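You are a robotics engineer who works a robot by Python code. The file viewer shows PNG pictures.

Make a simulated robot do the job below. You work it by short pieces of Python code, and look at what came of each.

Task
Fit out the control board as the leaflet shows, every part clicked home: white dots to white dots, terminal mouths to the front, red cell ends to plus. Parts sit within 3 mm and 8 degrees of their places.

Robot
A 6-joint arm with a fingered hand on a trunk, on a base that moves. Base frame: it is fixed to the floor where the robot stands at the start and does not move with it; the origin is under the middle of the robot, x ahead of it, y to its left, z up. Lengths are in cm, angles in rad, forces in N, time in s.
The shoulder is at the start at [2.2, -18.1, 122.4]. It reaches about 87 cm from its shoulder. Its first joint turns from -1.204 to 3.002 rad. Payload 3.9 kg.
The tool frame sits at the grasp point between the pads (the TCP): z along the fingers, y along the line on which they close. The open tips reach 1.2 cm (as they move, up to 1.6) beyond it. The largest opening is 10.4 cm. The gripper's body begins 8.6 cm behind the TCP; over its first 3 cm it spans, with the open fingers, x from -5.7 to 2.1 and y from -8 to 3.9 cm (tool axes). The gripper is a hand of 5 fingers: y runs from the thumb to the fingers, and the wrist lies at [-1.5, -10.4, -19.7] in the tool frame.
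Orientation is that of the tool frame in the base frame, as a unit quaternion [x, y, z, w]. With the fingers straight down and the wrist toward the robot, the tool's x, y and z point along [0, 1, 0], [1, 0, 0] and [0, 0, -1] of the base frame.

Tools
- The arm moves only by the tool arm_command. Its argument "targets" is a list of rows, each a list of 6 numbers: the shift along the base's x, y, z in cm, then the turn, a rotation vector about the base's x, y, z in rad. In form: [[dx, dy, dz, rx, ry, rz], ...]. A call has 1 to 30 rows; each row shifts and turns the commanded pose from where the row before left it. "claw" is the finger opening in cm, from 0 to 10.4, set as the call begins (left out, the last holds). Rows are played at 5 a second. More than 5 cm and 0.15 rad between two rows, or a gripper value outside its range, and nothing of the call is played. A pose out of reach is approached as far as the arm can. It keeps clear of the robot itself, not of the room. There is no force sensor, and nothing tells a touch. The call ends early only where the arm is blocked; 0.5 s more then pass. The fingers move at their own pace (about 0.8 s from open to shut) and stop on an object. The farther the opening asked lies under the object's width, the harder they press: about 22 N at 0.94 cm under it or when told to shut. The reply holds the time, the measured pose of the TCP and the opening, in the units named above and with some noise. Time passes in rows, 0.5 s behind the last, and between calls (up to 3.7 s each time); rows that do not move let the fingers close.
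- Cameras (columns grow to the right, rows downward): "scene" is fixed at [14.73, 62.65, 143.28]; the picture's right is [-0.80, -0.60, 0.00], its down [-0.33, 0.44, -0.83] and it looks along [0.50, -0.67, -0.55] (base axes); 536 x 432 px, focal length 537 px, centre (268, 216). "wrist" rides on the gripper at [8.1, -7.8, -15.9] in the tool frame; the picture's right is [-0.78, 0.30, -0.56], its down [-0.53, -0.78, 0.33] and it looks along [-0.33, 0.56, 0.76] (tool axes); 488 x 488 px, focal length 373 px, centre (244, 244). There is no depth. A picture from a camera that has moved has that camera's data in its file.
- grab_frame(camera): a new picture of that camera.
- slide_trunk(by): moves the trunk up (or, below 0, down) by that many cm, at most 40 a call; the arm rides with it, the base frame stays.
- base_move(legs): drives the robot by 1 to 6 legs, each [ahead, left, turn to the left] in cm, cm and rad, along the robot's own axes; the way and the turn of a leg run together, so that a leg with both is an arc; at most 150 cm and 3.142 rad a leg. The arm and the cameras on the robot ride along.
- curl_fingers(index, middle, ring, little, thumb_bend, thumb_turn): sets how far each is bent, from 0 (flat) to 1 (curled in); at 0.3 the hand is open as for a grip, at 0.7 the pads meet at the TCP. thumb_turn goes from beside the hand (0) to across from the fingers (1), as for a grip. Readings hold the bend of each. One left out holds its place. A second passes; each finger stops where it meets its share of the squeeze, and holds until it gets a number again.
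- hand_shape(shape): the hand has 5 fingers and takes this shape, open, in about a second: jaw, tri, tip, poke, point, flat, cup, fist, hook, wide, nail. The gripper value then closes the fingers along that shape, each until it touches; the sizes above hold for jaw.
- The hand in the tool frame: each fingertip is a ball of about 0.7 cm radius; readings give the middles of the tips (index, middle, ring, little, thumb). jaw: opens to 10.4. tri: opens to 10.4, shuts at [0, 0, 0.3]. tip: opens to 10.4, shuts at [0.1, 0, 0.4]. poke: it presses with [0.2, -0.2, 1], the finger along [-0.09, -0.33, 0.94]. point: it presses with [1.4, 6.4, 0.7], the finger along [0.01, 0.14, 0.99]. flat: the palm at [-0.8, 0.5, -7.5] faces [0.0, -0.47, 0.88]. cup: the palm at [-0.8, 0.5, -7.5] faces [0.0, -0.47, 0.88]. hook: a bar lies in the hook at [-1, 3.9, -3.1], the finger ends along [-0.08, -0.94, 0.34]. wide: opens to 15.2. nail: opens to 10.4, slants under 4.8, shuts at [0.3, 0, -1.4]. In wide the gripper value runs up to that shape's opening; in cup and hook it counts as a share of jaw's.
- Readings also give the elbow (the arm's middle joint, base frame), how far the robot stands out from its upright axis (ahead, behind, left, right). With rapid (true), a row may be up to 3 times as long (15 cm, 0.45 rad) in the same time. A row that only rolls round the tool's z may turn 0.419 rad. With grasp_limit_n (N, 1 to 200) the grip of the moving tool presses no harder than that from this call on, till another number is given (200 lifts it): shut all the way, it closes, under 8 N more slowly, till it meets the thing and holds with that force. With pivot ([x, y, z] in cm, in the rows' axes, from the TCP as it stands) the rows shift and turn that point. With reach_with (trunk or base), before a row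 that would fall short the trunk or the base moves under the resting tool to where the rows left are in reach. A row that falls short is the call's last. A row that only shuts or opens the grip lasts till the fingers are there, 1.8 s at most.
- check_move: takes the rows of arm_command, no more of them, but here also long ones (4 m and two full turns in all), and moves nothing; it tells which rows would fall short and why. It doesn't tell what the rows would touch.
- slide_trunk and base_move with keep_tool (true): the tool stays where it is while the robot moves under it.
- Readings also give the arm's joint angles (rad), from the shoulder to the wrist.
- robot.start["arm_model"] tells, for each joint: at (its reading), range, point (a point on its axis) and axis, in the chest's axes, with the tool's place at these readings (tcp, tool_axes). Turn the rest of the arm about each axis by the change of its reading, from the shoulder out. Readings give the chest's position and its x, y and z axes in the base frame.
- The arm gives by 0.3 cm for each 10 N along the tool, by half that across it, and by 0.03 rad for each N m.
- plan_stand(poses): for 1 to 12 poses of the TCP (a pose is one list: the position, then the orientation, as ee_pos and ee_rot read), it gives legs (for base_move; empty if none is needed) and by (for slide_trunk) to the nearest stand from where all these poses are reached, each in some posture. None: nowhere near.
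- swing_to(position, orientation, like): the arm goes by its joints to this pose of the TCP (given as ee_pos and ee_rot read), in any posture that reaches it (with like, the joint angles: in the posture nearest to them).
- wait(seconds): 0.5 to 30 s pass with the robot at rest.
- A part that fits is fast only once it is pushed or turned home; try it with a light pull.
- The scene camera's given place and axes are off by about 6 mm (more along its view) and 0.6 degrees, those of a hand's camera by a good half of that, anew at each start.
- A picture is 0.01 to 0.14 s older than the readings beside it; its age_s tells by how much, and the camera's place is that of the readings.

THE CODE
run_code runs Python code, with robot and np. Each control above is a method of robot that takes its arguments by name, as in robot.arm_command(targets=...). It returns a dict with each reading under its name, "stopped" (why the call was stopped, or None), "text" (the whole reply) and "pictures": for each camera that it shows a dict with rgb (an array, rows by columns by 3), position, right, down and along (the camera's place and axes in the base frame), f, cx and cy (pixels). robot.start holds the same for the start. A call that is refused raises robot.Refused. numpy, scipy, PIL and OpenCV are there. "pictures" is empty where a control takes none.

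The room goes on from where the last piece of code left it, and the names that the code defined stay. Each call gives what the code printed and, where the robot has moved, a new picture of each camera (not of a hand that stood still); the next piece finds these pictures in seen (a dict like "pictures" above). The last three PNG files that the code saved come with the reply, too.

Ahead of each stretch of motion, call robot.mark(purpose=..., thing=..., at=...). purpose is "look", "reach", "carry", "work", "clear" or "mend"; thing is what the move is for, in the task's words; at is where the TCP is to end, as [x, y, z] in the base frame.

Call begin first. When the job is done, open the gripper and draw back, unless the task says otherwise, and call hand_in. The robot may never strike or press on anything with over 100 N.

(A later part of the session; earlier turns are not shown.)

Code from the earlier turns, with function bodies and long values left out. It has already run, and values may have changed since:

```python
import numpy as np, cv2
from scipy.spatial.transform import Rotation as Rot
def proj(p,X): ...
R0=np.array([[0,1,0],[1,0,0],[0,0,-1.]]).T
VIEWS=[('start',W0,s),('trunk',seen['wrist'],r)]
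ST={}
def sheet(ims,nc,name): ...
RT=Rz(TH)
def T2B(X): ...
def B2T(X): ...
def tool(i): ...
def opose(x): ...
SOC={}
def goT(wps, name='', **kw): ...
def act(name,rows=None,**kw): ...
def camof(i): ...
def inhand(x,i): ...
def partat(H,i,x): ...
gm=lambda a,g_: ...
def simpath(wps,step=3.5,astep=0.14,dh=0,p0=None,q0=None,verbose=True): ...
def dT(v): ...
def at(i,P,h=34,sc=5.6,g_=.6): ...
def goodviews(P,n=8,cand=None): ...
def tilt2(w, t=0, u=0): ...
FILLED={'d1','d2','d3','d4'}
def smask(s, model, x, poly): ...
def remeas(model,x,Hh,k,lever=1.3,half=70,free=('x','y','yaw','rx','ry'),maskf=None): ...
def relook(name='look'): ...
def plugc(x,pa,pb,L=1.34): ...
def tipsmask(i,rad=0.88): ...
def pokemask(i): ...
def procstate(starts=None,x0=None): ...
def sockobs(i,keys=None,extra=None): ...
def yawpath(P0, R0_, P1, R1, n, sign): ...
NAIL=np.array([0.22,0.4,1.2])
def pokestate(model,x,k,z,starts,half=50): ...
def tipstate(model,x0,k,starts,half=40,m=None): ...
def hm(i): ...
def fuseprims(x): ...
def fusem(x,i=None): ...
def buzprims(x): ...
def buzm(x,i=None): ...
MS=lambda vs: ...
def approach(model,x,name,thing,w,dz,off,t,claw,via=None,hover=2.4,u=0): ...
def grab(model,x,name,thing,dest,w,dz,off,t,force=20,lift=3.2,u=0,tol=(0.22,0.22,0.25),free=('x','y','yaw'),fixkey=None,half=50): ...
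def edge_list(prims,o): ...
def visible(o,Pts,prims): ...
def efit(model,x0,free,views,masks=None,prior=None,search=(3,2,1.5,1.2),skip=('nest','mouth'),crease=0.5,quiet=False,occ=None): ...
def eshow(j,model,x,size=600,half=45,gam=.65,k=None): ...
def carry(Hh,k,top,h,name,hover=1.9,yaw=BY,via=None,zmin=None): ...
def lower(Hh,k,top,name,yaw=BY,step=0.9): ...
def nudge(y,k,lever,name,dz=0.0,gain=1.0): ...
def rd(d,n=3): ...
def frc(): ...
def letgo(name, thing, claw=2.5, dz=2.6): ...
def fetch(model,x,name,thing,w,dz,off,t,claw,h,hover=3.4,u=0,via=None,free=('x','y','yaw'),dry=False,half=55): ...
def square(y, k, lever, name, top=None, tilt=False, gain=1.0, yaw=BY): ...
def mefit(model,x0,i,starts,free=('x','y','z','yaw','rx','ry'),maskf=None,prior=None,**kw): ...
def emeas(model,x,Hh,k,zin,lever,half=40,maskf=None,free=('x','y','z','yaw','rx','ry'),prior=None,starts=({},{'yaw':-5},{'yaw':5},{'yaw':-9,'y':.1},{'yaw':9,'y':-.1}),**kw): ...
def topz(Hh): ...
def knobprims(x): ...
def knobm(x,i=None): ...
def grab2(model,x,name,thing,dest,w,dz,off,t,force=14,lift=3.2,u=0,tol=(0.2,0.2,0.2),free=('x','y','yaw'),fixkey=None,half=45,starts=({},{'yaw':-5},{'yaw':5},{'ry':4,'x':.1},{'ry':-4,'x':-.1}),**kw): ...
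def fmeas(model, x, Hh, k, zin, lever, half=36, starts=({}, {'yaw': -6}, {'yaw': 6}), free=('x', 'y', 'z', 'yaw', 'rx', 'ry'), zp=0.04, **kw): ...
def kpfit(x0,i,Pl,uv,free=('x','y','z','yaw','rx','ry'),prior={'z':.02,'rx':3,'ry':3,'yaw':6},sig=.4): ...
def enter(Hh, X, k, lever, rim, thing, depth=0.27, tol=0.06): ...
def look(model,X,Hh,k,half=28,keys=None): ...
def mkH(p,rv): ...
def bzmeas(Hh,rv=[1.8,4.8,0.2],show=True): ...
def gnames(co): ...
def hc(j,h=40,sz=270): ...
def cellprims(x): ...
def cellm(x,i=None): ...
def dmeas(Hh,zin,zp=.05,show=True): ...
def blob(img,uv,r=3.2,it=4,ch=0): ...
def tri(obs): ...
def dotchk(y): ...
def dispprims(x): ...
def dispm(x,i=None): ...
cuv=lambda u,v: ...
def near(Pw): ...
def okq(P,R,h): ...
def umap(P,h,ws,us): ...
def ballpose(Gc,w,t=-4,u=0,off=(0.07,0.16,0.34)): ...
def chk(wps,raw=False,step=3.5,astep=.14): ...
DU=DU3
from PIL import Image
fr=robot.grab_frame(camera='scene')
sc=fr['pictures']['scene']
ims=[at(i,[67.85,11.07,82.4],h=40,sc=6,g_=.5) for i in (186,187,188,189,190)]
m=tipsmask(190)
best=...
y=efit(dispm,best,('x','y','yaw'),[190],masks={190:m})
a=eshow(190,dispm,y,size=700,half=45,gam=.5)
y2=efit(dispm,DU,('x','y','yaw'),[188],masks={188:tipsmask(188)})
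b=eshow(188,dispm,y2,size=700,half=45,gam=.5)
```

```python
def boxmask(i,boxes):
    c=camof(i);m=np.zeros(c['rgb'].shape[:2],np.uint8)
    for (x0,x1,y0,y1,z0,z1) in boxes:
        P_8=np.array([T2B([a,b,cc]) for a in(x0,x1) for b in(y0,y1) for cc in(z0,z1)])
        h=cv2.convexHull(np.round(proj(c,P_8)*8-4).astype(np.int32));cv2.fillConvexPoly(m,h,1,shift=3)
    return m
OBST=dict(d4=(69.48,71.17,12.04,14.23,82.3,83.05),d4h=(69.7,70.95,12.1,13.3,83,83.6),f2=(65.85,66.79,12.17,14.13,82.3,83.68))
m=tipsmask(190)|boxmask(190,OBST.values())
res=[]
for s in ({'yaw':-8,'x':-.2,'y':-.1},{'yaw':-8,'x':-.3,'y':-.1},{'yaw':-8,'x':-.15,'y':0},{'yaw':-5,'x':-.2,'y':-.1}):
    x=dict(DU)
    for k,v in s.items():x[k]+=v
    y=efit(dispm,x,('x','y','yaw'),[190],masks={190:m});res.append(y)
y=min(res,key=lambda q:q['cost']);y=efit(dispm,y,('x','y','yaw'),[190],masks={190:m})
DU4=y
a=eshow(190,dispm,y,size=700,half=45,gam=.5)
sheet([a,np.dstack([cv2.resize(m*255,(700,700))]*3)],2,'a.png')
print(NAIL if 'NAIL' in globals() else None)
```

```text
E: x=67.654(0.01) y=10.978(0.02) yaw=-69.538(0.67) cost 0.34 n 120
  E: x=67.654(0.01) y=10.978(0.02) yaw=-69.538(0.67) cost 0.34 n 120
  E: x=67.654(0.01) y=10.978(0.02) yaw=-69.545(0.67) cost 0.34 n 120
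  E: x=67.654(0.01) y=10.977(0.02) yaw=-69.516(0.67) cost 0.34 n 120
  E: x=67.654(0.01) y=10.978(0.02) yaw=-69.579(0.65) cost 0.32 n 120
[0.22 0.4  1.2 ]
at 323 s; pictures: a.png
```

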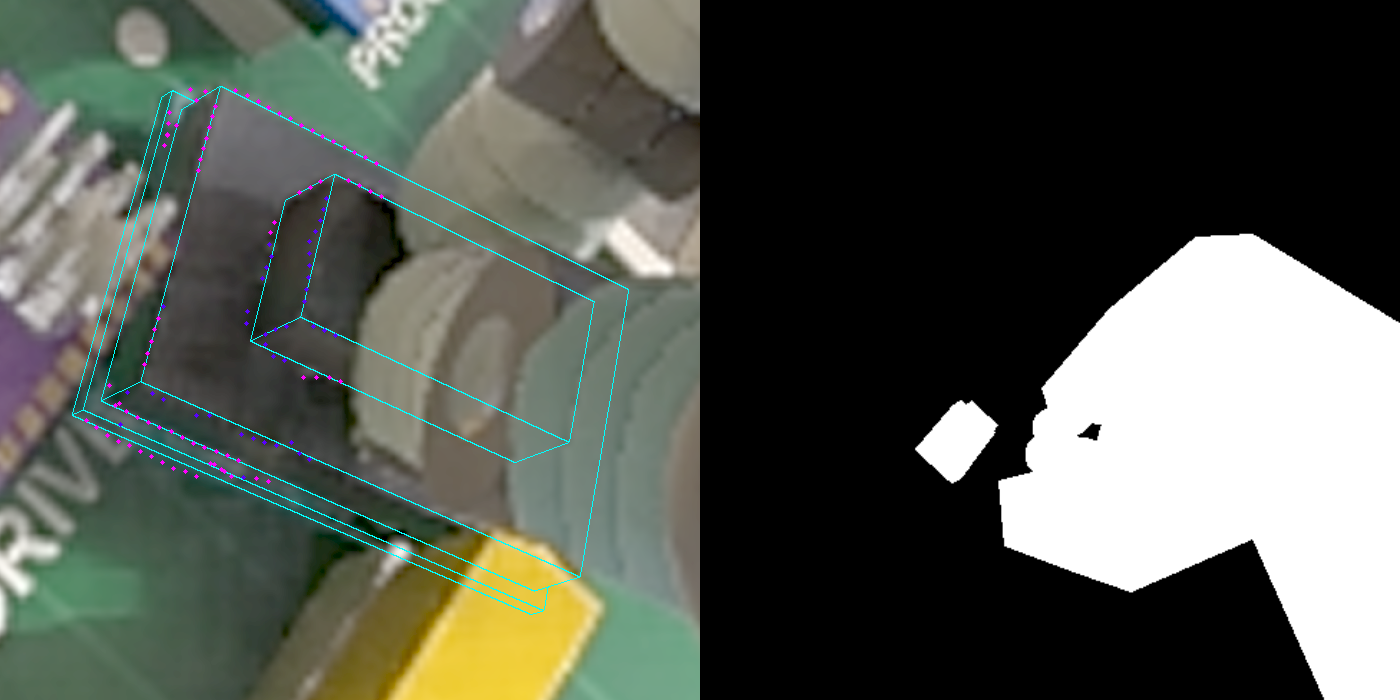

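```python
rows=[]
for i,v in enumerate(VIEWS):
    r=v[2]
    if r.get('shape')=='tip' and 'fingertips' in r and i>95:
        f=np.array(r['fingertips']);rows.append((r['width'],i,v[0],f[0],f[4]))
rows.sort(key=lambda a:a[0])
for w,i,n,a,b in rows:
    if w>1.3: print('%.2f %3d %-18s idx %s th %s  d %.2f mid %s slope %.1f yawoff %.1f'%(w,i,n[:18],a,b,np.linalg.norm(a-b),np.round((a+b)/2,2),np.degrees(np.arctan2(a[2]-b[2],a[1]-b[1])),np.degrees(np.arctan2(a[0]-b[0],a[1]-b[1]))))
```

```text
1.32 133 to fB              idx [0.11 1.39 0.36] th [-0.03 -1.41  0.27]  d 2.80 mid [ 0.04 -0.01  0.32] slope 1.8 yawoff 2.9
1.36 134 turn               idx [0.11 1.39 0.36] th [-0.03 -1.41  0.27]  d 2.80 mid [ 0.04 -0.01  0.32] slope 1.8 yawoff 2.9
1.36 135 above fB           idx [0.11 1.39 0.36] th [-0.03 -1.41  0.27]  d 2.80 mid [ 0.04 -0.01  0.32] slope 1.8 yawoff 2.9
1.36 136 at fB              idx [0.11 1.39 0.36] th [-0.03 -1.41  0.27]  d 2.80 mid [ 0.04 -0.01  0.32] slope 1.8 yawoff 2.9
1.36 160 lift buz           idx [0.21 1.24 0.42] th [-0.11 -1.49  0.32]  d 2.75 mid [ 0.05 -0.12  0.37] slope 2.1 yawoff 6.7
1.44 184 push               idx [0.21 0.87 0.18] th [-0.14 -0.62  0.06]  d 1.54 mid [0.03 0.12 0.12] slope 4.6 yawoff 13.2
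1.44 185 look               idx [0.21 0.87 0.18] th [-0.14 -0.62  0.06]  d 1.54 mid [0.03 0.12 0.12] slope 4.6 yawoff 13.2
1.49 188 at plug            idx [0.   1.5  0.34] th [ 0.14 -1.61  0.3 ]  d 3.11 mid [ 0.07 -0.06  0.32] slope 0.7 yawoff -2.6
1.65 186 over fallen        idx [0.   1.5  0.34] th [ 0.03 -1.49  0.28]  d 2.99 mid [0.02 0.01 0.31] slope 1.1 yawoff -0.6
1.65 187 above plug         idx [0.   1.5  0.34] th [ 0.03 -1.49  0.28]  d 2.99 mid [0.02 0.01 0.31] slope 1.1 yawoff -0.6
1.77 144 off fB             idx [-0.05  1.52  0.38] th [-0.13 -1.58  0.28]  d 3.10 mid [-0.09 -0.03  0.33] slope 1.8 yawoff 1.5
1.85 145 to fA              idx [0.01 1.55 0.35] th [-0.13 -1.58  0.28]  d 3.13 mid [-0.06 -0.02  0.32] slope 1.3 yawoff 2.6
1.86 146 turn               idx [0.01 1.55 0.35] th [-0.13 -1.58  0.28]  d 3.13 mid [-0.06 -0.02  0.32] slope 1.3 yawoff 2.6
1.86 147 at fA              idx [0.01 1.55 0.35] th [-0.13 -1.58  0.28]  d 3.13 mid [-0.06 -0.02  0.32] slope 1.3 yawoff 2.6
1.93 155 off fA             idx [-0.06  1.69  0.39] th [ 0.   -1.69  0.36]  d 3.38 mid [-0.03  0.    0.38] slope 0.5 yawoff -1.0
1.97 180 recentre           idx [-0.09  1.7   0.38] th [ 0.03 -1.44  0.19]  d 3.15 mid [-0.03  0.13  0.29] slope 3.5 yawoff -2.2
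1.97 181 centre             idx [-0.09  1.7   0.38] th [-0.02 -1.58  0.15]  d 3.29 mid [-0.06  0.06  0.26] slope 4.0 yawoff -1.2
1.97 182 centre             idx [-0.09  1.7   0.38] th [-0.02 -1.58  0.15]  d 3.29 mid [-0.06  0.06  0.26] slope 4.0 yawoff -1.2
1.97 183 into mouth         idx [-0.09  1.7   0.38] th [-0.12 -1.51  0.29]  d 3.21 mid [-0.1   0.09  0.34] slope 1.6 yawoff 0.5
1.98 178 into mouth         idx [0.05 1.54 0.37] th [ 0.06 -1.62  0.13]  d 3.17 mid [ 0.06 -0.04  0.25] slope 4.3 yawoff -0.2
1.98 179 slide              idx [-0.09  1.7   0.38] th [ 0.06 -1.62  0.13]  d 3.33 mid [-0.02  0.04  0.26] slope 4.3 yawoff -2.6
1.99  96 reseat radio       idx [-0.01  1.57  0.26] th [ 0.05 -1.52  0.38]  d 3.09 mid [0.02 0.03 0.32] slope -2.2 yawoff -1.1
2.00 175 lift disp          idx [0.11 1.66 0.43] th [-0.08 -1.69  0.3 ]  d 3.36 mid [ 0.02 -0.02  0.36] slope 2.2 yawoff 3.2
2.00 176 carry disp         idx [0.11 1.66 0.43] th [-0.08 -1.69  0.3 ]  d 3.36 mid [ 0.02 -0.02  0.36] slope 2.2 yawoff 3.2
2.00 177 lower disp         idx [0.11 1.66 0.43] th [-0.08 -1.69  0.3 ]  d 3.36 mid [ 0.02 -0.02  0.36] slope 2.2 yawoff 3.2
2.38 156 to buz             idx [-0.04  1.87  0.36] th [-0.08 -2.03  0.23]  d 3.90 mid [-0.06 -0.08  0.3 ] slope 1.9 yawoff 0.6
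2.38 157 turn               idx [-0.04  1.87  0.36] th [-0.08 -2.03  0.23]  d 3.90 mid [-0.06 -0.08  0.3 ] slope 1.9 yawoff 0.6
2.38 158 above buz          idx [-0.04  1.87  0.36] th [-0.08 -2.03  0.23]  d 3.90 mid [-0.06 -0.08  0.3 ] slope 1.9 yawoff 0.6
2.38 159 at buz             idx [-0.04  1.87  0.36] th [-0.08 -2.03  0.23]  d 3.90 mid [-0.06 -0.08  0.3 ] slope 1.9 yawoff 0.6
2.44 105 at radio           idx [0.08 1.79 0.34] th [ 0.03 -2.02  0.23]  d 3.81 mid [ 0.06 -0.12  0.29] slope 1.7 yawoff 0.8
2.48 109 clear radio        idx [-0.01  2.    0.4 ] th [ 0.02 -2.02  0.32]  d 4.02 mid [ 0.   -0.01  0.36] slope 1.1 yawoff -0.4
2.51 110 over rA            idx [-0.01  2.    0.4 ] th [ 0.02 -2.02  0.32]  d 4.02 mid [ 0.   -0.01  0.36] slope 1.1 yawoff -0.4
2.51 111 at rA              idx [-0.01  2.    0.4 ] th [ 0.02 -2.02  0.32]  d 4.02 mid [ 0.   -0.01  0.36] slope 1.1 yawoff -0.4
2.66 121 off rA             idx [-0.03  2.07  0.3 ] th [-0.01 -2.1   0.3 ]  d 4.17 mid [-0.02 -0.02  0.3 ] slope 0.0 yawoff -0.3
2.66 122 to rB              idx [-0.03  2.07  0.3 ] th [-0.01 -2.1   0.3 ]  d 4.17 mid [-0.02 -0.02  0.3 ] slope 0.0 yawoff -0.3
2.66 123 turn               idx [-0.03  2.07  0.3 ] th [-0.01 -2.1   0.3 ]  d 4.17 mid [-0.02 -0.02  0.3 ] slope 0.0 yawoff -0.3
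2.66 124 at rB              idx [-0.03  2.07  0.3 ] th [-0.01 -2.1   0.3 ]  d 4.17 mid [-0.02 -0.02  0.3 ] slope 0.0 yawoff -0.3
2.72 132 off rB             idx [-0.04  1.94  0.39] th [-0.01 -2.    0.28]  d 3.94 mid [-0.02 -0.03  0.34] slope 1.6 yawoff -0.4
2.75 172 off buz            idx [0.06 2.11 0.37] th [-0.02 -2.18  0.34]  d 4.29 mid [ 0.02 -0.04  0.36] slope 0.4 yawoff 1.1
3.24 173 over disp          idx [0.14 2.4  0.4 ] th [ 0.   -2.54  0.28]  d 4.94 mid [ 0.07 -0.07  0.34] slope 1.4 yawoff 1.6
3.24 174 at disp            idx [0.14 2.4  0.4 ] th [ 0.   -2.54  0.28]  d 4.94 mid [ 0.07 -0.07  0.34] slope 1.4 yawoff 1.6
9.51 104 tip                idx [0.05 5.61 0.32] th [ 0.   -5.6   0.32]  d 11.21 mid [0.02 0.01 0.32] slope 0.0 yawoff 0.3
at 323 s; pictures: none, as the robot has not moved
```

```python
def axpt(x,s):
    a=np.radians(x['yaw']+90);return np.array([x['x']+s*np.cos(a),x['y']+s*np.sin(a)])
c_=axpt(DU4,0.47);print(c_)
Pg,Rg=ballpose([c_[0],c_[1],82.2],-83,t=-1.5,u=-4);print(Pg)
Ph=Pg+[0,0,1.15]
print(chk([(Ph,Rg),(Pg,Rg)]));simpath([(Ph,Rg),(Pg,Rg)])
robot.mark(purpose='mend',thing='display',at=[float(a) for a in T2B(Pg)])
Pm=np.array([*(0.5*(Ph[:2]+B2T(ST['p'])[:2])),84.25])
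r=goT([(Pm,Rg),(np.r_[Ph[:2],84.15],Rg),(Ph,Rg)],'astride fallen',claw=2.95,step=0.4,astep=0.07)
print(r['fingertips'],r['width'],frc())
```

```text
[68.094 11.142]
[68.028 11.304 82.54 ]
(3, 'every row is in reach')
rows 3 sig 0.29 lim 0.19 body 0.06 maxstep 0.09 end [ 0.517 -0.059  0.87  -0.602 -1.781  2.06 ]
  loc [0, 5, 0, 1] med 0.21 out 0 [ 0.117 -0.081  0.031] [-1.4 -0.9 -0.7]
astride fallen #191 t 324.4 T-tcp [68.101 11.338 83.61 ] err [ 0.092 -0.128  0.675] rot [ -4.31   1.81 -82.98] w 3.19 idx [-0.04  2.31  0.41] th [ 0.01 -2.31  0.32] stop None
[[-0.04, 2.31, 0.41], [-0.97, -0.41, -4.75], [-2.47, -0.73, -5.48], [-3.64, -0.92, -6.15], [0.01, -2.31, 0.32]] 3.19 -1.1656030302818663
at 324 s; pictures: scene, wrist
```

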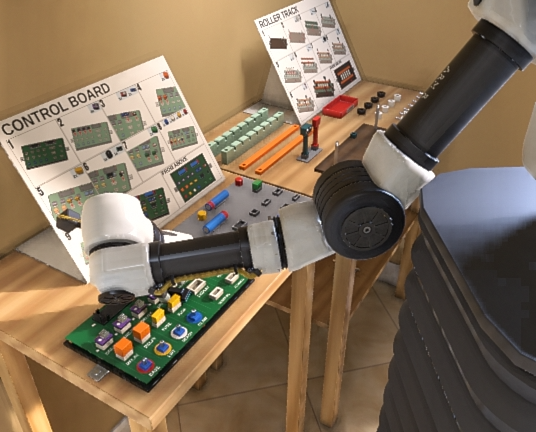

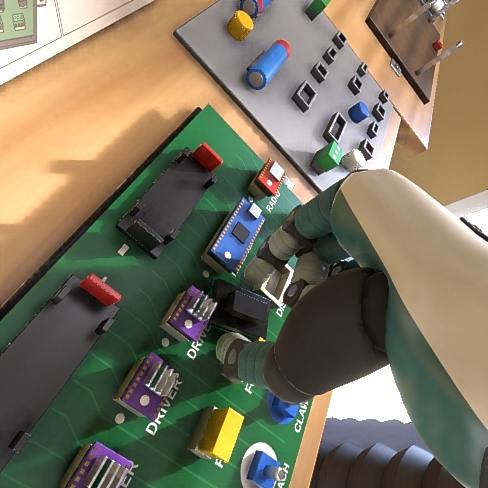

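```python
i=191
m=tipsmask(i)|boxmask(i,OBST.values())
y=efit(dispm,DU4,('x','y','yaw'),[i],masks={i:m});y=efit(dispm,y,('x','y','yaw'),[i],masks={i:m});DU5=y
a=eshow(i,dispm,y,size=760,half=55,gam=.5)
p,R_t=tool(i);f=np.array(VIEWS[i][2]['fingertips'])
for k in (0,4):print('ball',k,B2T(p+R_t@(f[k]+[0.05,0.17,0])))
b=at(i,[68,11.1,82.6],h=55,sc=760/110,g_=.55)
sheet([a,b],2,'a.png')
```

```text
E: x=67.717(0.01) y=10.856(0.01) yaw=-71.505(0.41) cost 0.48 n 216
  E: x=67.717(0.01) y=10.857(0.01) yaw=-71.512(0.41) cost 0.48 n 216
ball 0 [68.387  8.865 83.26 ]
ball 4 [67.877 13.458 83.236]
at 324 s; pictures: a.png
```

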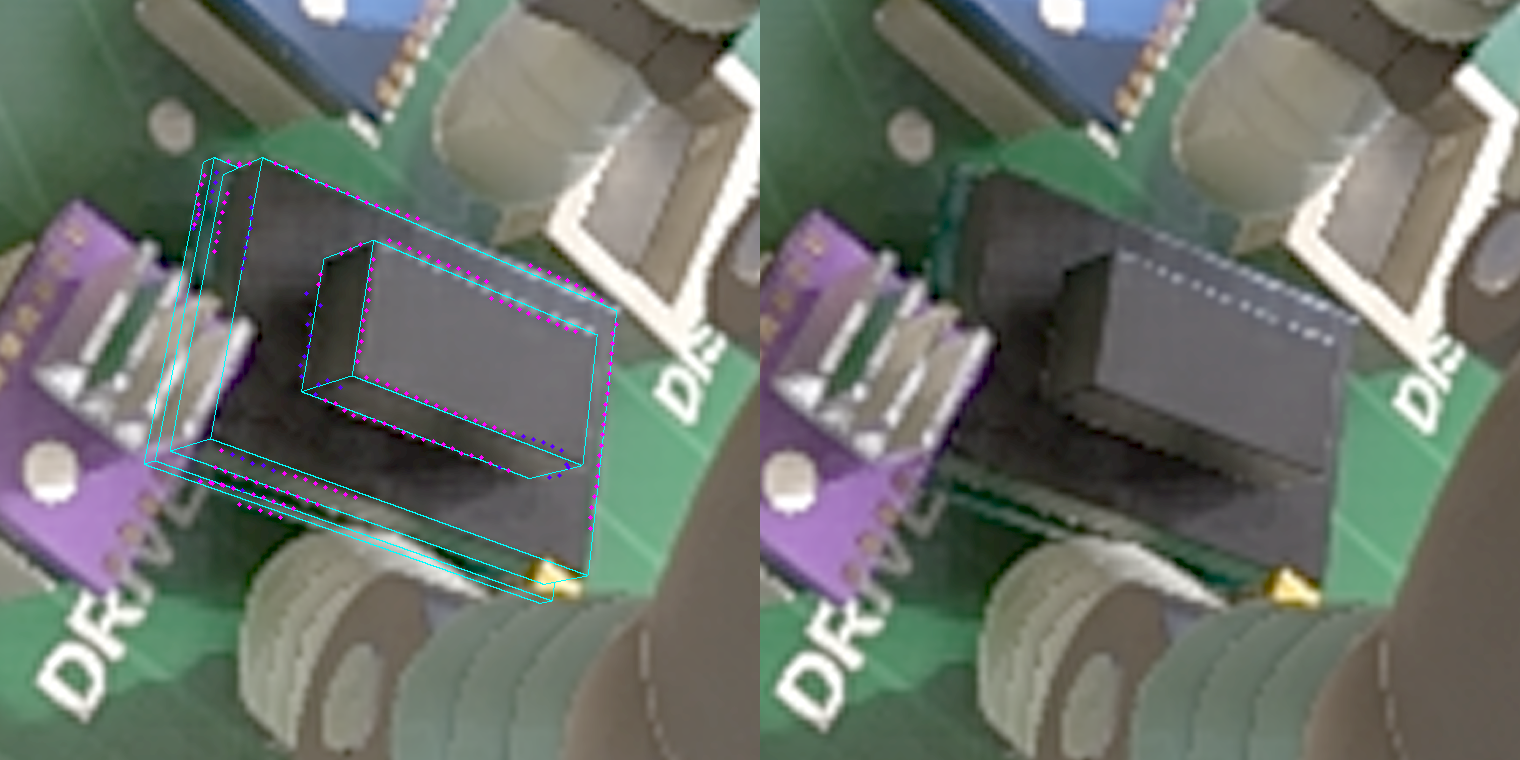

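```python
ST['ez']=0.69
r=act('tips on board',[dT([0,-0.12,-0.4]),dT([0,-0.04,-0.4]),dT([0,0,-0.32])])
print(r['fingertips'],r['width'],frc())
i=ST['i'];p,R_t=tool(i);f=np.array(VIEWS[i][2]['fingertips'])
for k in (0,4):print('ball',k,B2T(p+R_t@(f[k]+[0.05,0.17,0])))
m=tipsmask(i)|boxmask(i,OBST.values())
y=efit(dispm,DU5,('x','y','yaw'),[i],masks={i:m})
sheet([eshow(i,dispm,y,size=760,half=55,gam=.5),at(i,[68,11.1,82.6],h=55,sc=760/110,g_=.55)],2,'a.png')
```

```text
loc [0, 5, 1, 2] med 0.21 out 2 [ 0.161 -0.066 -0.056] [-0.2 -1.  -0.8]
tips on board #192 t 325.3 T-tcp [68.132 11.239 82.845] err [ 0.123 -0.067  1.03 ] rot [ -4.1    1.76 -82.96] w 3.22 idx [-0.04  2.31  0.41] th [-0.08 -2.19  0.3 ] stop None
[[-0.04, 2.31, 0.41], [-0.97, -0.41, -4.75], [-2.47, -0.73, -5.48], [-3.64, -0.92, -6.15], [-0.08, -2.19, 0.3]] 3.22 11.318610497712145
ball 0 [68.42   8.767 82.491]
ball 4 [67.836 13.23  82.503]
  E: x=67.684(0.01) y=10.864(0.01) yaw=-72.095(0.49) cost 0.57 n 164
at 325 s; pictures: scene, wrist, a.png
```

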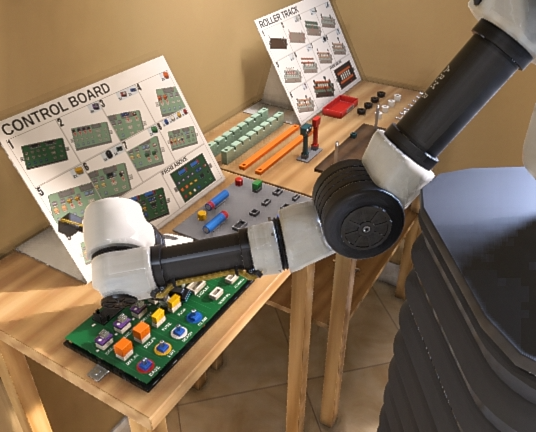

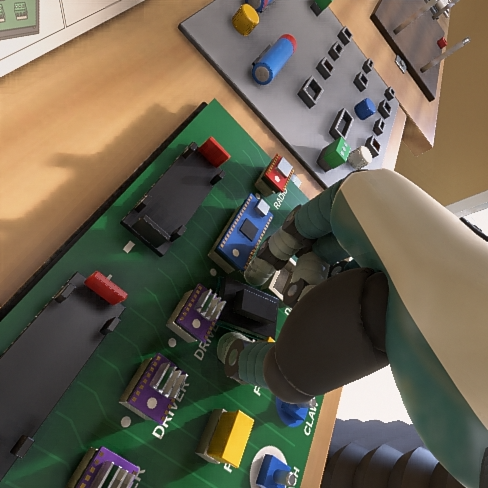

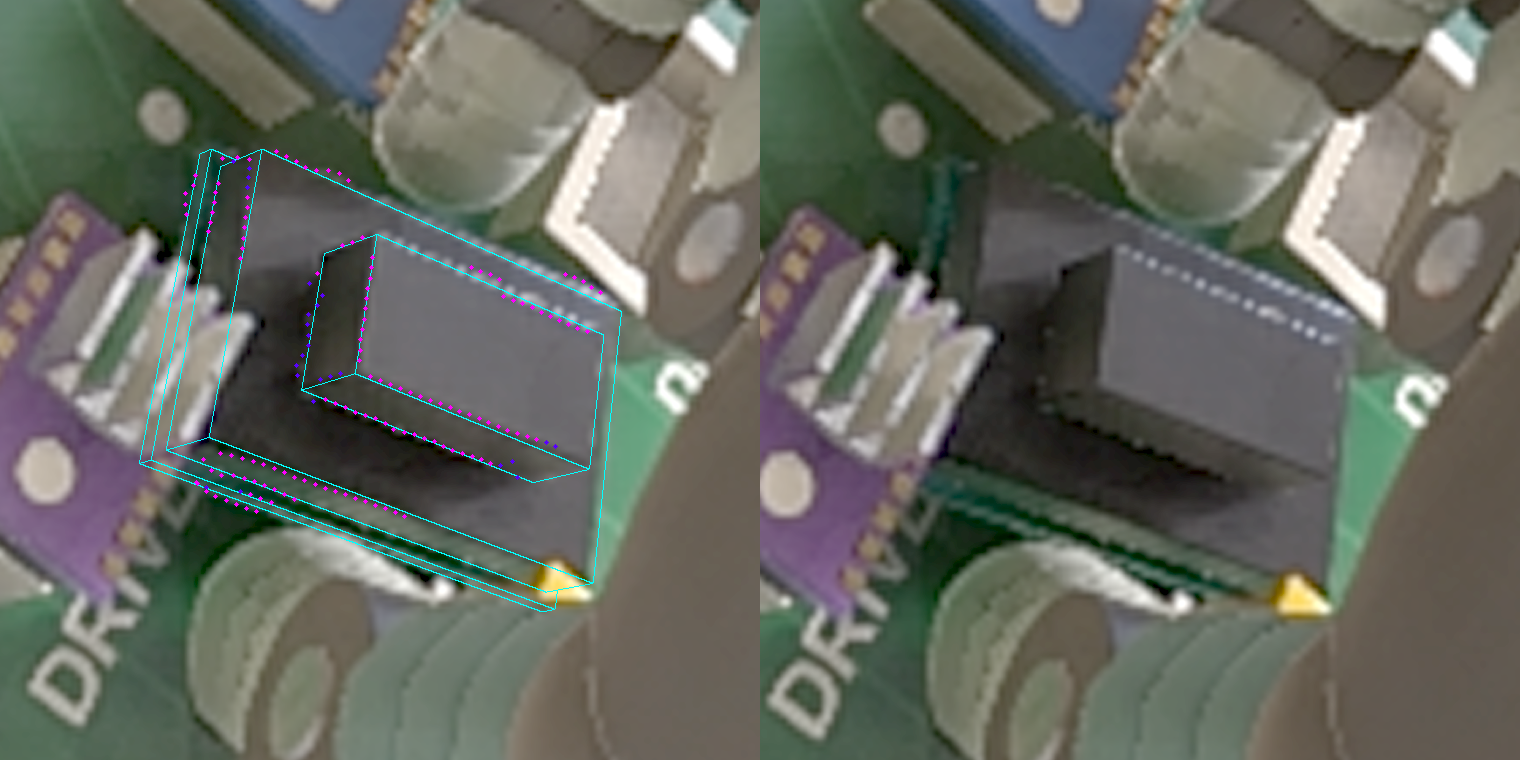

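```python
r=act('pinch body',[dT([0,0,0.2]),[0.]*6,[0.]*6,[0.]*6],claw=0,grasp_limit_n=6)
print(r['fingertips'],r['width'],frc())
i=ST['i'];p,R_t=tool(i);f=np.array(VIEWS[i][2]['fingertips'])
for k in (0,4):print('ball',k,B2T(p+R_t@(f[k]+[0.05,0.17,0])))
m=tipsmask(i)|boxmask(i,OBST.values())
y=mefit(dispm,DU5,i,({},{'yaw':-5},{'yaw':-10}),free=('x','y','yaw'),maskf=lambda j:m)
sheet([eshow(i,dispm,y,size=760,half=55,gam=.5),at(i,[68,11.1,82.6],h=55,sc=760/110,g_=.55)],2,'a.png')
```

```text
loc [0, 5, 1, 2] med 0.22 out 1 [ 0.164 -0.065 -0.053] [-0.2 -0.9 -1. ]
pinch body #193 t 326.6 T-tcp [68.128 11.213 82.853] err [ 0.118 -0.094  0.838] rot [ -4.2    1.79 -82.95] w 2.26 idx [0.08 1.54 0.35] th [-0.01 -1.91  0.3 ] stop None
[[0.08, 1.54, 0.35], [-0.94, -0.42, -5.08], [-2.53, -0.74, -5.85], [-3.46, -0.87, -6.44], [-0.01, -1.91, 0.3]] 2.26 4.916858175296494
ball 0 [68.443  9.521 82.534]
ball 4 [67.934 12.934 82.511]
  starts [(np.float64(0.48), np.float64(-66.9), 180, 0), (np.float64(0.53), np.float64(-78.6), 180, 0), (np.float64(0.55), np.float64(-78.8), 180, 0)]
at 327 s; pictures: scene, wrist, a.png
```

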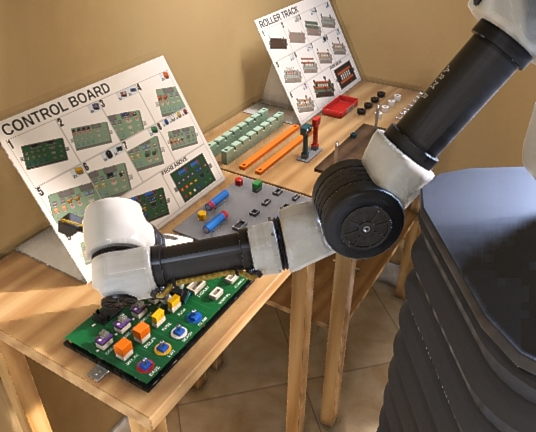

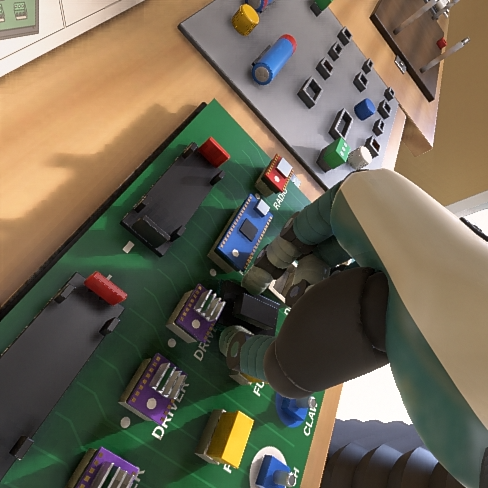

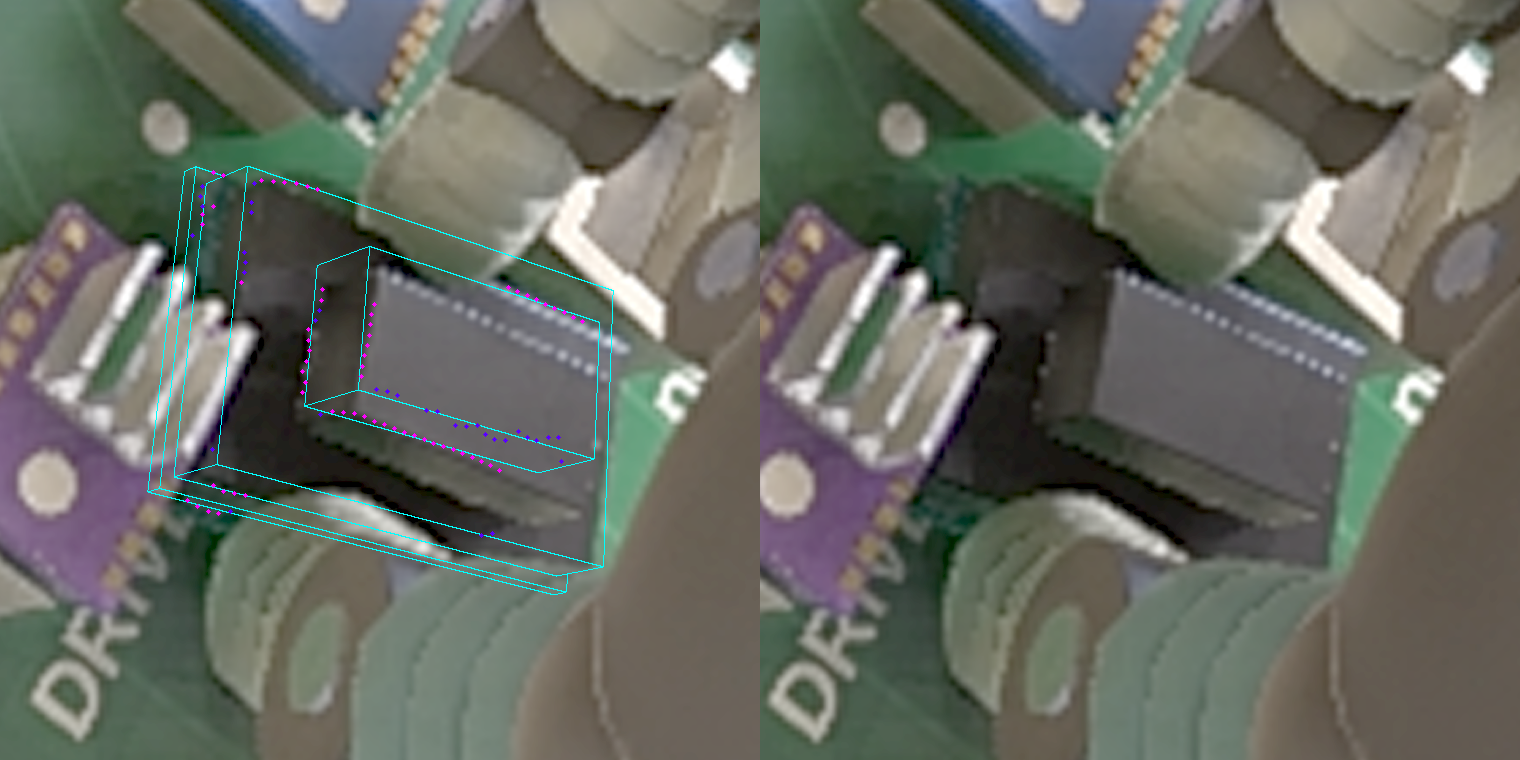

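```python
x=dict(DU5);x.update(yaw=-75,y=11.1)
y=mefit(dispm,x,i,({},{'yaw':-3},{'y':.1},{'yaw':3,'y':.1}),free=('x','y','yaw'),maskf=lambda j:m);print(rd({k:y[k] for k in('x','y','z','yaw')}))
DU6=y
robot.mark(purpose='mend',thing='display',at=[float(a) for a in T2B([68.1,11.0,85.6])])
r=act('lift fallen',[dT([0,-0.08,0.45]),dT([0,-0.12,0.6]),dT([0,0,0.8]),dT([0,0,0.8]),dT([0,0,0.6])])
print(r['fingertips'],r['width'],frc())
i=ST['i']
sheet([eshow(i-1,dispm,y,size=760,half=55,gam=.5),at(i,B2T(ST['p'])-[0.2,0,0],h=55,sc=760/110,g_=.55)],2,'a.png')
```

```text
starts [(np.float64(0.39), np.float64(-74.2), 180, 0), (np.float64(0.4), np.float64(-74.4), 180, 0), (np.float64(0.45), np.float64(-74.5), 180, 0), (np.float64(0.45), np.float64(-74.6), 180, 0)]
{'x': 67.598, 'y': 11.086, 'z': 81.752, 'yaw': -74.209}
  loc [1, 8, 1, 0] med 0.22 out 2 [ 0.085 -0.024 -0.083] [-0.5  0.3 -0.3]
lift fallen #194 t 328.0 T-tcp [68.115 11.001 86.022] err [ 0.106 -0.105  0.757] rot [ -4.13   1.77 -82.97] w 2.23 idx [0.08 1.54 0.35] th [-0.01 -1.91  0.3 ] stop None
[[0.08, 1.54, 0.35], [-0.83, -0.32, -5.9], [-2.5, -0.55, -6.52], [-3.65, -0.58, -7.14], [-0.01, -1.91, 0.3]] 2.23 2.218041991544739
at 328 s; pictures: scene, wrist, a.png
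```

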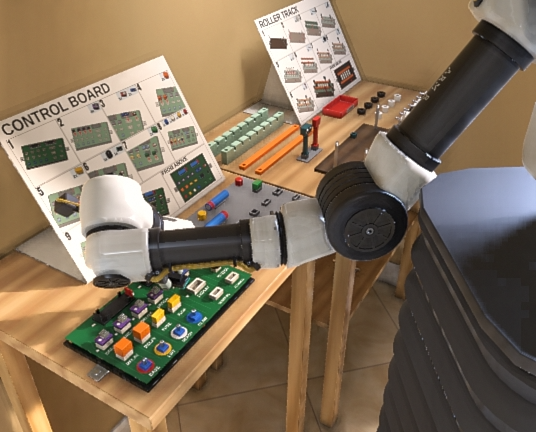

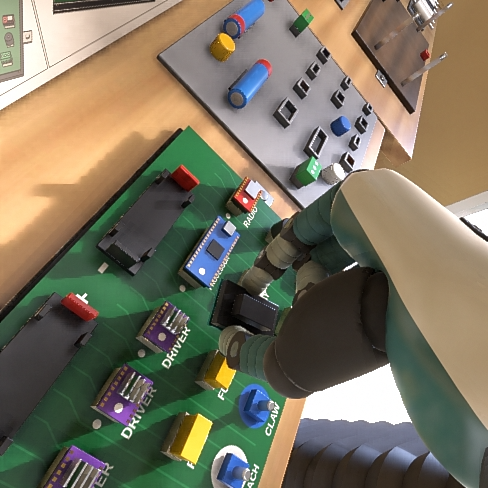

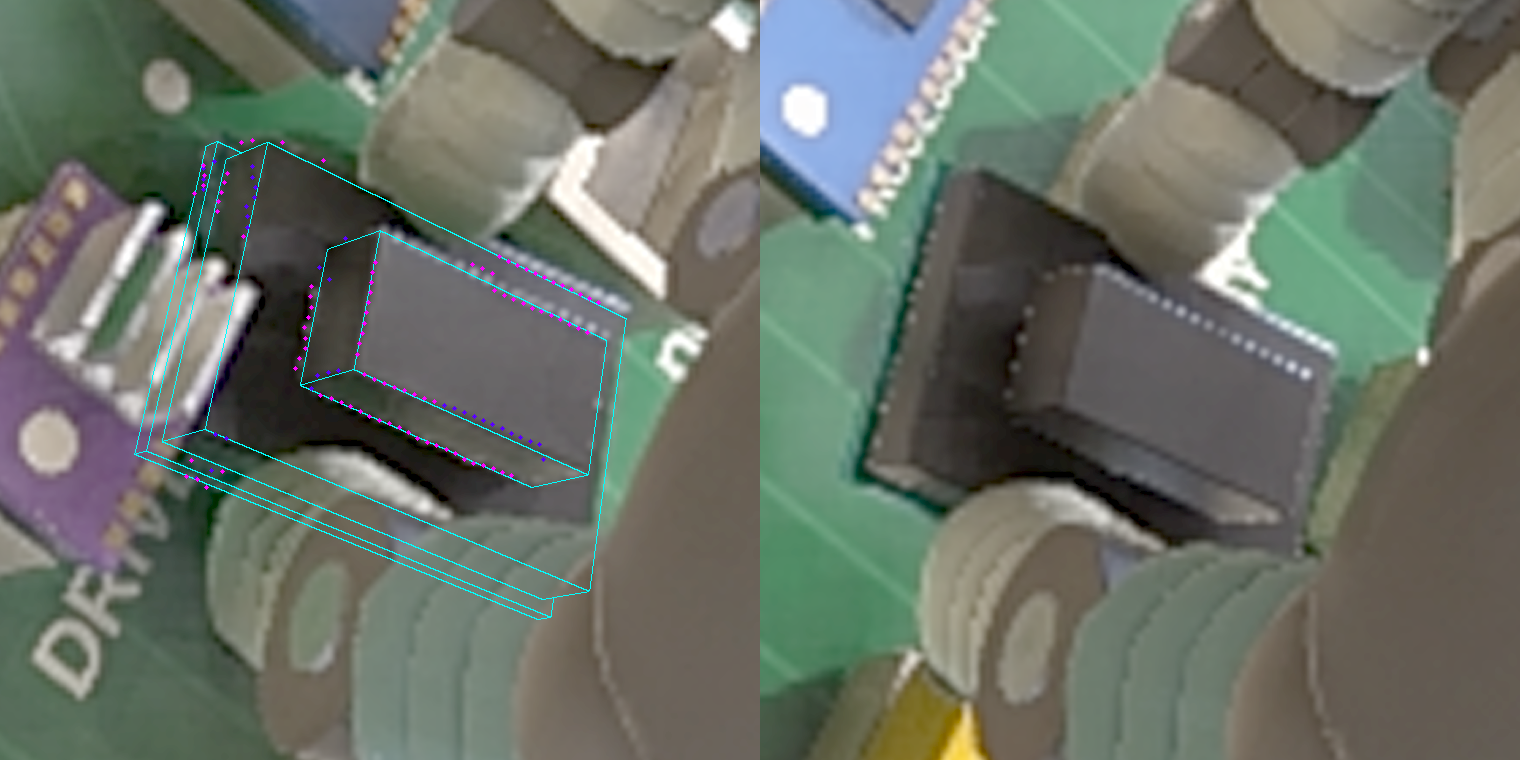

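```python
i=194
H_6=inhand(DU6,193);x=partat(H_6,i,DU6);print(rd({k:x[k] for k in('x','y','z','yaw','rx','ry')}))
def topview(i,x0,x1,y0,y1,z,sc=30):
    ys=np.arange(y1,y0,-1/sc);xs=np.arange(x1,x0,-1/sc);Xg,Yg=np.meshgrid(xs,ys,indexing='ij')
    Pt=np.stack([Xg,Yg,np.full_like(Xg,z)],-1).reshape(-1,3)@RT.T if False else np.array(T2B(np.zeros(3)))+np.stack([Xg,Yg,np.full_like(Xg,z)],-1).reshape(-1,3)@np.array([T2B(e) for e in np.eye(3)])
    c=camof(i);uv=proj(c,Pt).reshape(*Xg.shape,2).astype(np.float32)-0.5
    im=np.ascontiguousarray(gm(cv2.remap(c['rgb'],uv[...,0],uv[...,1],cv2.INTER_CUBIC),.7))
    for xx in range(int(np.ceil(x0/2)*2),int(x1)+1,2):
        v=int((x1-xx)*sc);cv2.line(im,(0,v),(12,v),(255,255,0),1);cv2.putText(im,str(xx),(14,v+4),0,.4,(255,255,0),1)
    for yy in range(int(np.ceil(y0/2)*2),int(y1)+1,2):
        u=int((y1-yy)*sc);cv2.line(im,(u,0),(u,12),(255,255,0),1);cv2.putText(im,str(yy),(u-10,24),0,.4,(255,255,0),1)
    return im
print(goodviews([74.5,-20,80.5],8))
gv=goodviews([74.5,-20,80.5],8)
sheet([topview(194,57,84,-31,-3,80.45,25),topview(174,57,84,-31,-3,80.45,25)],2,'a.png')
```

```text
{'x': 67.586, 'y': 10.876, 'z': 84.92, 'yaw': -74.231, 'rx': -179.939, 'ry': 0.024}
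[90, 89, 9, 10, 91, 147, 11, 50]
at 328 s; pictures: a.png
```

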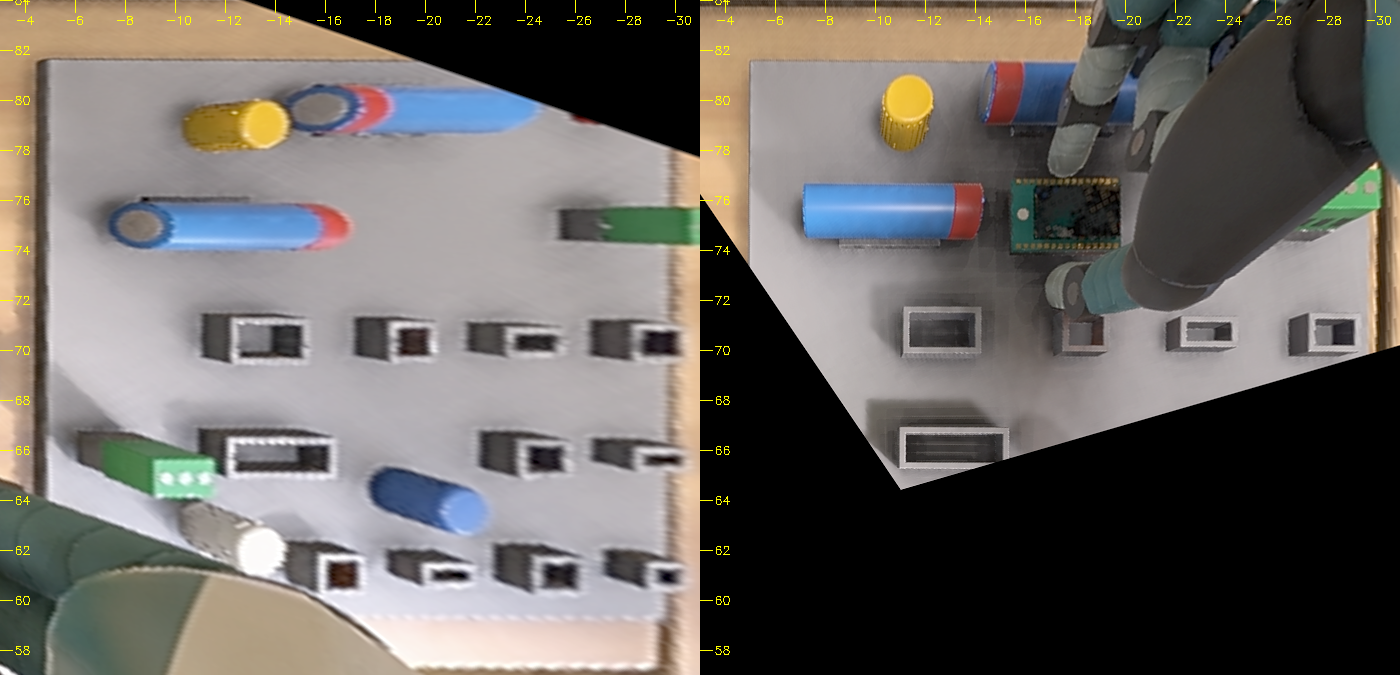

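```python
umap([74.5,-20,81.6],40.7,[20,10,0,-15,-30],[-55,-50,-45,-30,-4])
umap([76.8,-19.5,83.3],40.7,[-60,-75,-90,-105,-120],[0,20,35,40,45,50,55])
umap([74.6,-19.5,82.0],40.7,[-60,-75,-90,-105,-120,60,75,90],[0])
```

```text
h 40.7 P [74.5, -20] w 20 -55(s25,m48) -50(s26,m51) -45(s27,m54) -30(s27,m66) -4(s15,m66)
  h 40.7 P [74.5, -20] w 10 -55(s29,m43) -50(s30,m46) -45(s31,m49) -30(s34,m61) -4(s19,m68)
  h 40.7 P [74.5, -20] w 0 -55(s30,m40) -50(s32,m42) -45(s33,m45) -30(s37,m57) -4(s23,m72)
  h 40.7 P [74.5, -20] w -15 -55(s26,m48) -50(s28,m48) -45(s31,m48) -30(s35,m51) -4(s30,m72)
  h 40.7 P [74.5, -20] w -30 -55(s14,m45) -50(s20,m53) -45(s24,m55) -30(s32,m55) -4(s33,m65)
  h 40.7 P [76.8, -19.5] w -60 0(s33,m60) 20(s35,m64) 35(s32,m58) 40(s27,m42) 45(s22,m22)
  h 40.7 P [76.8, -19.5] w -75 0(s29,m46) 20(s35,m57) 35(s36,m52) 40(s34,m39) 45(s31,m25) 50(s28,m8)
  h 40.7 P [76.8, -19.5] w -90 0(s23,m36) 20(s33,m51) 35(s36,m44) 40(s35,m33) 45(s34,m21) 50(s32,m8)
  h 40.7 P [76.8, -19.5] w -105 0(s14,m30) 20(s28,m38) 35(s32,m32) 40(s32,m23) 45(s32,m12)
  h 40.7 P [76.8, -19.5] w -120 20(s20,m30) 35(s25,m18) 40(s25,m9)
  h 40.7 P [74.6, -19.5] w -60 0(s34,m57)
  h 40.7 P [74.6, -19.5] w -75 0(s31,m45)
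  h 40.7 P [74.6, -19.5] w -90 0(s26,m34)
  h 40.7 P [74.6, -19.5] w -105 0(s19,m26)
  h 40.7 P [74.6, -19.5] w -120 
  h 40.7 P [74.6, -19.5] w 60 0(s16,m95)
  h 40.7 P [74.6, -19.5] w 75 
  h 40.7 P [74.6, -19.5] w 90
at 328 s; pictures: none, as the robot has not moved
```

```python
def handsph(b):
    ch=[[((0.05,b-.1,0.72),.55),((0.05,b,0.35),.68),((0.1,b+.7,-1.1),.8),((0.4,b+1.7,-3.3),.95),((1.1,3.6,-7.3),1.25)],
        [((0,-b+.05,.68),.55),((0,-b,.3),.7),((-.15,-b-.25,-.7),.85),((-.3,-b-.7,-1.7),.95),((-.5,-b-1.2,-2.9),1.05),((-.5,-b-1.8,-5.2),1.9),((-.5,-4.5,-9),2.6)],
        [((-.9,3.3,-6.8),1.1),((-.9,1.2,-2.6),.95),((-.9,-.8,-3.6),.85),((-.9,-.4,-5.2),.7)],
        [((-2.7,3.2,-7),1.1),((-2.6,1.1,-2.9),.95),((-2.5,-.9,-4),.85),((-2.5,-.7,-5.6),.7)],
        [((-4.6,2.7,-7.5),1.1),((-4.2,1.0,-3.8),.9),((-3.8,-1,-4.8),.8),((-3.6,-.9,-6.3),.7)],
        [((-4.4,2.4,-8),1.4),((-4.2,-3,-12),1.6)],[((1,2.4,-8),1.4),((.8,-3,-12),1.6)],
        [((-1.5,-5,-13.5),3.8),((-1.5,-10.4,-19.7),5)],[((8.3,-8.2,-16.5),2.5),((3,-8.5,-17),1.5)]]
    nm=['index','thumb','middle','ring','little','palmL','palmI','wrist','cam'];C_s=[];r_s=[];n_s=[]
    for c,n in zip(ch,nm):
        for k in range(len(c)-1):
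            for t in np.linspace(0,1,5):
                C_s.append(np.array(c[k][0])*(1-t)+np.array(c[k+1][0])*t);r_s.append(c[k][1]*(1-t)+c[k+1][1]*t);n_s.append(n+('T' if k<2 and n in('index','thumb') else ''))
    return np.array(C_s),np.array(r_s),n_s
def bx(x,y,a,b,z1,z0=80):return('box',np.array([x,y,(z0+z1)/2]),np.array([a,b,(z1-z0)/2]))
OBJ=dict(cA=('cap',np.array([75,-8.1,81.35]),np.array([75,-12.9,81.35]),.95),cB=('cap',np.array([79.4,-15,81.35]),np.array([79.4,-19.8,81.35]),.95),
 tA=bx(74.95,-26.32,.7,1.1,82.75),tB=bx(66.1,-7.12,.7,1.1,82.75),kr=bx(79.82,-26.38,.9,.9,81.9),ky=bx(78.85,-11.12,.9,.9,81.9),kw=bx(63,-11.03,.9,.9,81.9),kb=bx(64.43,-18.61,.9,.9,81.9),
 n2=bx(70.59,-12.5,.9,1.5,81.2),n6=bx(70.55,-17.95,.8,.9,81.2),n7=bx(70.5,-22.7,.55,1.1,81.2),n3=bx(70.49,-27.5,.8,1,81.2),n1=bx(66.08,-12.96,.8,2.1,81.2),n4=bx(66.02,-23.09,.8,1,81.2),n8=bx(66,-27.6,.5,1,81.2),nr=bx(61.5,-21.5,.8,7.5,81.2),
 buz=bx(66.26,1.75,.85,.85,83.55),radio=bx(70.26,1.74,.8,1.3,83.4),board=bx(68.7,14,9.7,15.2,81.56))
RTm=np.array([T2B(e) for e in np.eye(3)]).T
def clear(P,R,b,skip=(),top=4):
    C_s,r_s,n_s=handsph(b);W=np.array(P)+C_s@(RTm.T@R).T;out=[]
    for k,o in OBJ.items():
        if k in skip:continue
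        if o[0]=='box':d=np.linalg.norm(np.maximum(np.abs(W-o[1])-o[2],0),axis=1)-r_s
        else:
            v=o[2]-o[1];t=np.clip((W-o[1])@v/(v@v),0,1);d=np.linalg.norm(W-o[1]-t[:,None]*v,axis=1)-r_s-o[3]
        j=d.argmin();out.append((round(d[j],2),k,n_s[j]))
    d=np.where([n.endswith('T') for n in n_s],9,W[:,2]-80.45-r_s);j=d.argmin();out.append((round(d[j],2),'mat',n_s[j]))
    d=((84.9+(W[:,2]-82)*.58)-W[:,0])*.865-r_s;j=d.argmin();out.append((round(d[j],2),'leaflet',n_s[j]))
    return [(float(a),b_,c) for a,b_,c in sorted(out)[:top]]
res=[]
for w_ in(30,20,10,0,-15):
  for xx in(73.6,74.1,74.6,75.1):
    for yy in(-19.5,-20.5,-21.5,-22.3):
        P_g,R_g=ballpose([xx,yy,81.28],w_,t=-1.5,u=-50);o=clear(P_g,R_g,2.3,top=3);res.append((o[0][0],w_,xx,yy,o))
for a in sorted(res,reverse=True)[:10]:print(a)
res=[]
for w_ in(-75,-90):
  for xx in(76,76.5,77):
    for yy in(-18.5,-19.5,-20.5,-21.5):
        P_g,R_g=ballpose([xx,yy,83.1],w_,t=-1.5,u=47);o=clear(P_g,R_g,2.3,top=3);res.append((o[0][0],w_,xx,yy,o))
for a in sorted(res,reverse=True)[:10]:print(a)
```

```text
(0.77, 30, 75.1, -19.5, [(0.77, 'mat', 'thumb'), (0.81, 'cB', 'indexT'), (1.05, 'n6', 'thumb')])
(0.77, 30, 74.6, -19.5, [(0.77, 'mat', 'thumb'), (0.86, 'n7', 'thumbT'), (0.94, 'n6', 'thumb')])
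(0.76, 30, 75.1, -20.5, [(0.76, 'n7', 'thumb'), (0.77, 'mat', 'thumb'), (0.81, 'cB', 'indexT')])
(0.7, 30, 75.1, -21.5, [(0.7, 'n7', 'thumb'), (0.77, 'mat', 'thumb'), (0.81, 'cB', 'indexT')])
(0.7, 30, 75.1, -22.3, [(0.7, 'n7', 'thumb'), (0.77, 'mat', 'thumb'), (0.86, 'cB', 'indexT')])
(0.59, 10, 74.6, -20.5, [(0.59, 'n7', 'thumbT'), (0.62, 'cB', 'index'), (0.77, 'mat', 'thumb')])
(0.55, 20, 74.6, -19.5, [(0.55, 'n6', 'thumb'), (0.77, 'mat', 'thumb'), (0.97, 'cB', 'indexT')])
(0.54, 20, 75.1, -22.3, [(0.54, 'cB', 'indexT'), (0.66, 'n7', 'thumb'), (0.77, 'mat', 'thumb')])
(0.53, 30, 74.1, -19.5, [(0.53, 'n7', 'thumbT'), (0.77, 'mat', 'thumb'), (0.88, 'n6', 'thumbT')])
(0.5, 20, 75.1, -19.5, [(0.5, 'cB', 'indexT'), (0.71, 'n6', 'thumb'), (0.77, 'mat', 'thumb')])
(1.17, -90, 76.5, -19.5, [(1.17, 'n6', 'little'), (1.22, 'n7', 'little'), (1.46, 'mat', 'little')])
(1.17, -90, 76, -19.5, [(1.17, 'n6', 'little'), (1.22, 'n7', 'little'), (1.46, 'mat', 'little')])
(1.08, -90, 77, -19.5, [(1.08, 'cB', 'thumbT'), (1.17, 'n6', 'little'), (1.22, 'n7', 'little')])
(0.93, -75, 76.5, -18.5, [(0.93, 'n7', 'little'), (1.2, 'cB', 'indexT'), (1.45, 'n6', 'little')])
(0.93, -75, 76, -18.5, [(0.93, 'n7', 'little'), (1.45, 'n6', 'little'), (1.46, 'mat', 'little')])
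(0.82, -75, 77, -18.5, [(0.82, 'cB', 'indexT'), (0.97, 'n7', 'little'), (1.45, 'n6', 'little')])
(0.76, -75, 77, -19.5, [(0.76, 'n7', 'little'), (1.27, 'cB', 'indexT'), (1.46, 'mat', 'little')])
(0.76, -75, 77, -20.5, [(0.76, 'n7', 'little'), (1.46, 'mat', 'little'), (1.6, 'tA', 'index')])
(0.76, -75, 77, -21.5, [(0.76, 'n7', 'little'), (1.09, 'tA', 'indexT'), (1.46, 'mat', 'little')])
(0.76, -90, 77, -18.5, [(0.76, 'n6', 'little'), (1.08, 'cB', 'thumbT'), (1.46, 'mat', 'little')])
at 328 s; pictures: none, as the robot has not moved
```

```python
m=tipsmask(194)
y=mefit(dispm,x,194,({},{'yaw':-3},{'yaw':3}),maskf=lambda j:m,prior={'z':.05,'rx':3,'ry':3,'yaw':5});print(rd({k:y[k] for k in('x','y','z','yaw','rx','ry')}))
H_6=inhand(y,194);DU7=y
def toolfor2(H,x):
    pos,Rp=opose(x);Rt=Rp@H[1].T;return B2T(pos-Rt@H[0]),Rt
def wtu(R):
    e=Rot.from_matrix(RT.T@R@R0.T).as_euler('ZXY',degrees=True);return dict(w=round(e[0],1),u=round(e[1],1),t=round(e[2],1))
tgt=dict(DU7,x=75.0,y=-20.55,z=80.64,yaw=17,rx=180,ry=0)
Pd,Rd=toolfor2(H_6,tgt);print(Pd,wtu(Rd),clear(Pd,Rd,2.3))
Rm=lambda w:tilt2(w,-1.5,-4)
wps=[([69.0,6.0,86.8],Rm(-68)),([73.0,-10.5,86.3],Rm(-18)),([Pd[0]-.2,Pd[1]+1.2,Pd[2]+2.6],Rd),(Pd+[0,0,1.4],Rd),(Pd+[0,0,.6],Rd)]
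print(chk(wps,step=3.0,astep=.13));simpath(wps,step=3.0,astep=.13)
sheet([eshow(194,dispm,y,size=700,half=50,gam=.5)],1,'a.png')
```

```text
starts [(np.float64(0.5), np.float64(-77.7), np.float64(-182.6), np.float64(-4.6)), (np.float64(0.5), np.float64(-76.4), np.float64(-179.7), np.float64(-4.0)), (np.float64(0.51), np.float64(-75.9), np.float64(-178.8), np.float64(-4.1))]
{'x': 67.52, 'y': 10.85, 'z': 84.899, 'yaw': -77.67, 'rx': -182.599, 'ry': -4.631}
[ 74.902 -19.992  81.787] {'w': np.float64(12.0), 'u': np.float64(-1.7), 't': np.float64(3.6)} [(0.26, 'cB', 'indexT'), (1.27, 'n7', 'thumbT'), (1.35, 'mat', 'thumb'), (1.42, 'n6', 'thumbT')]
(15, 'every row is in reach')
rows 15 sig 0.22 lim 0.12 body 0.10 maxstep 0.21 end [-0.316  0.927  1.409  0.692 -0.615  0.434]
at 328 s; pictures: scene, wrist, a.png
```

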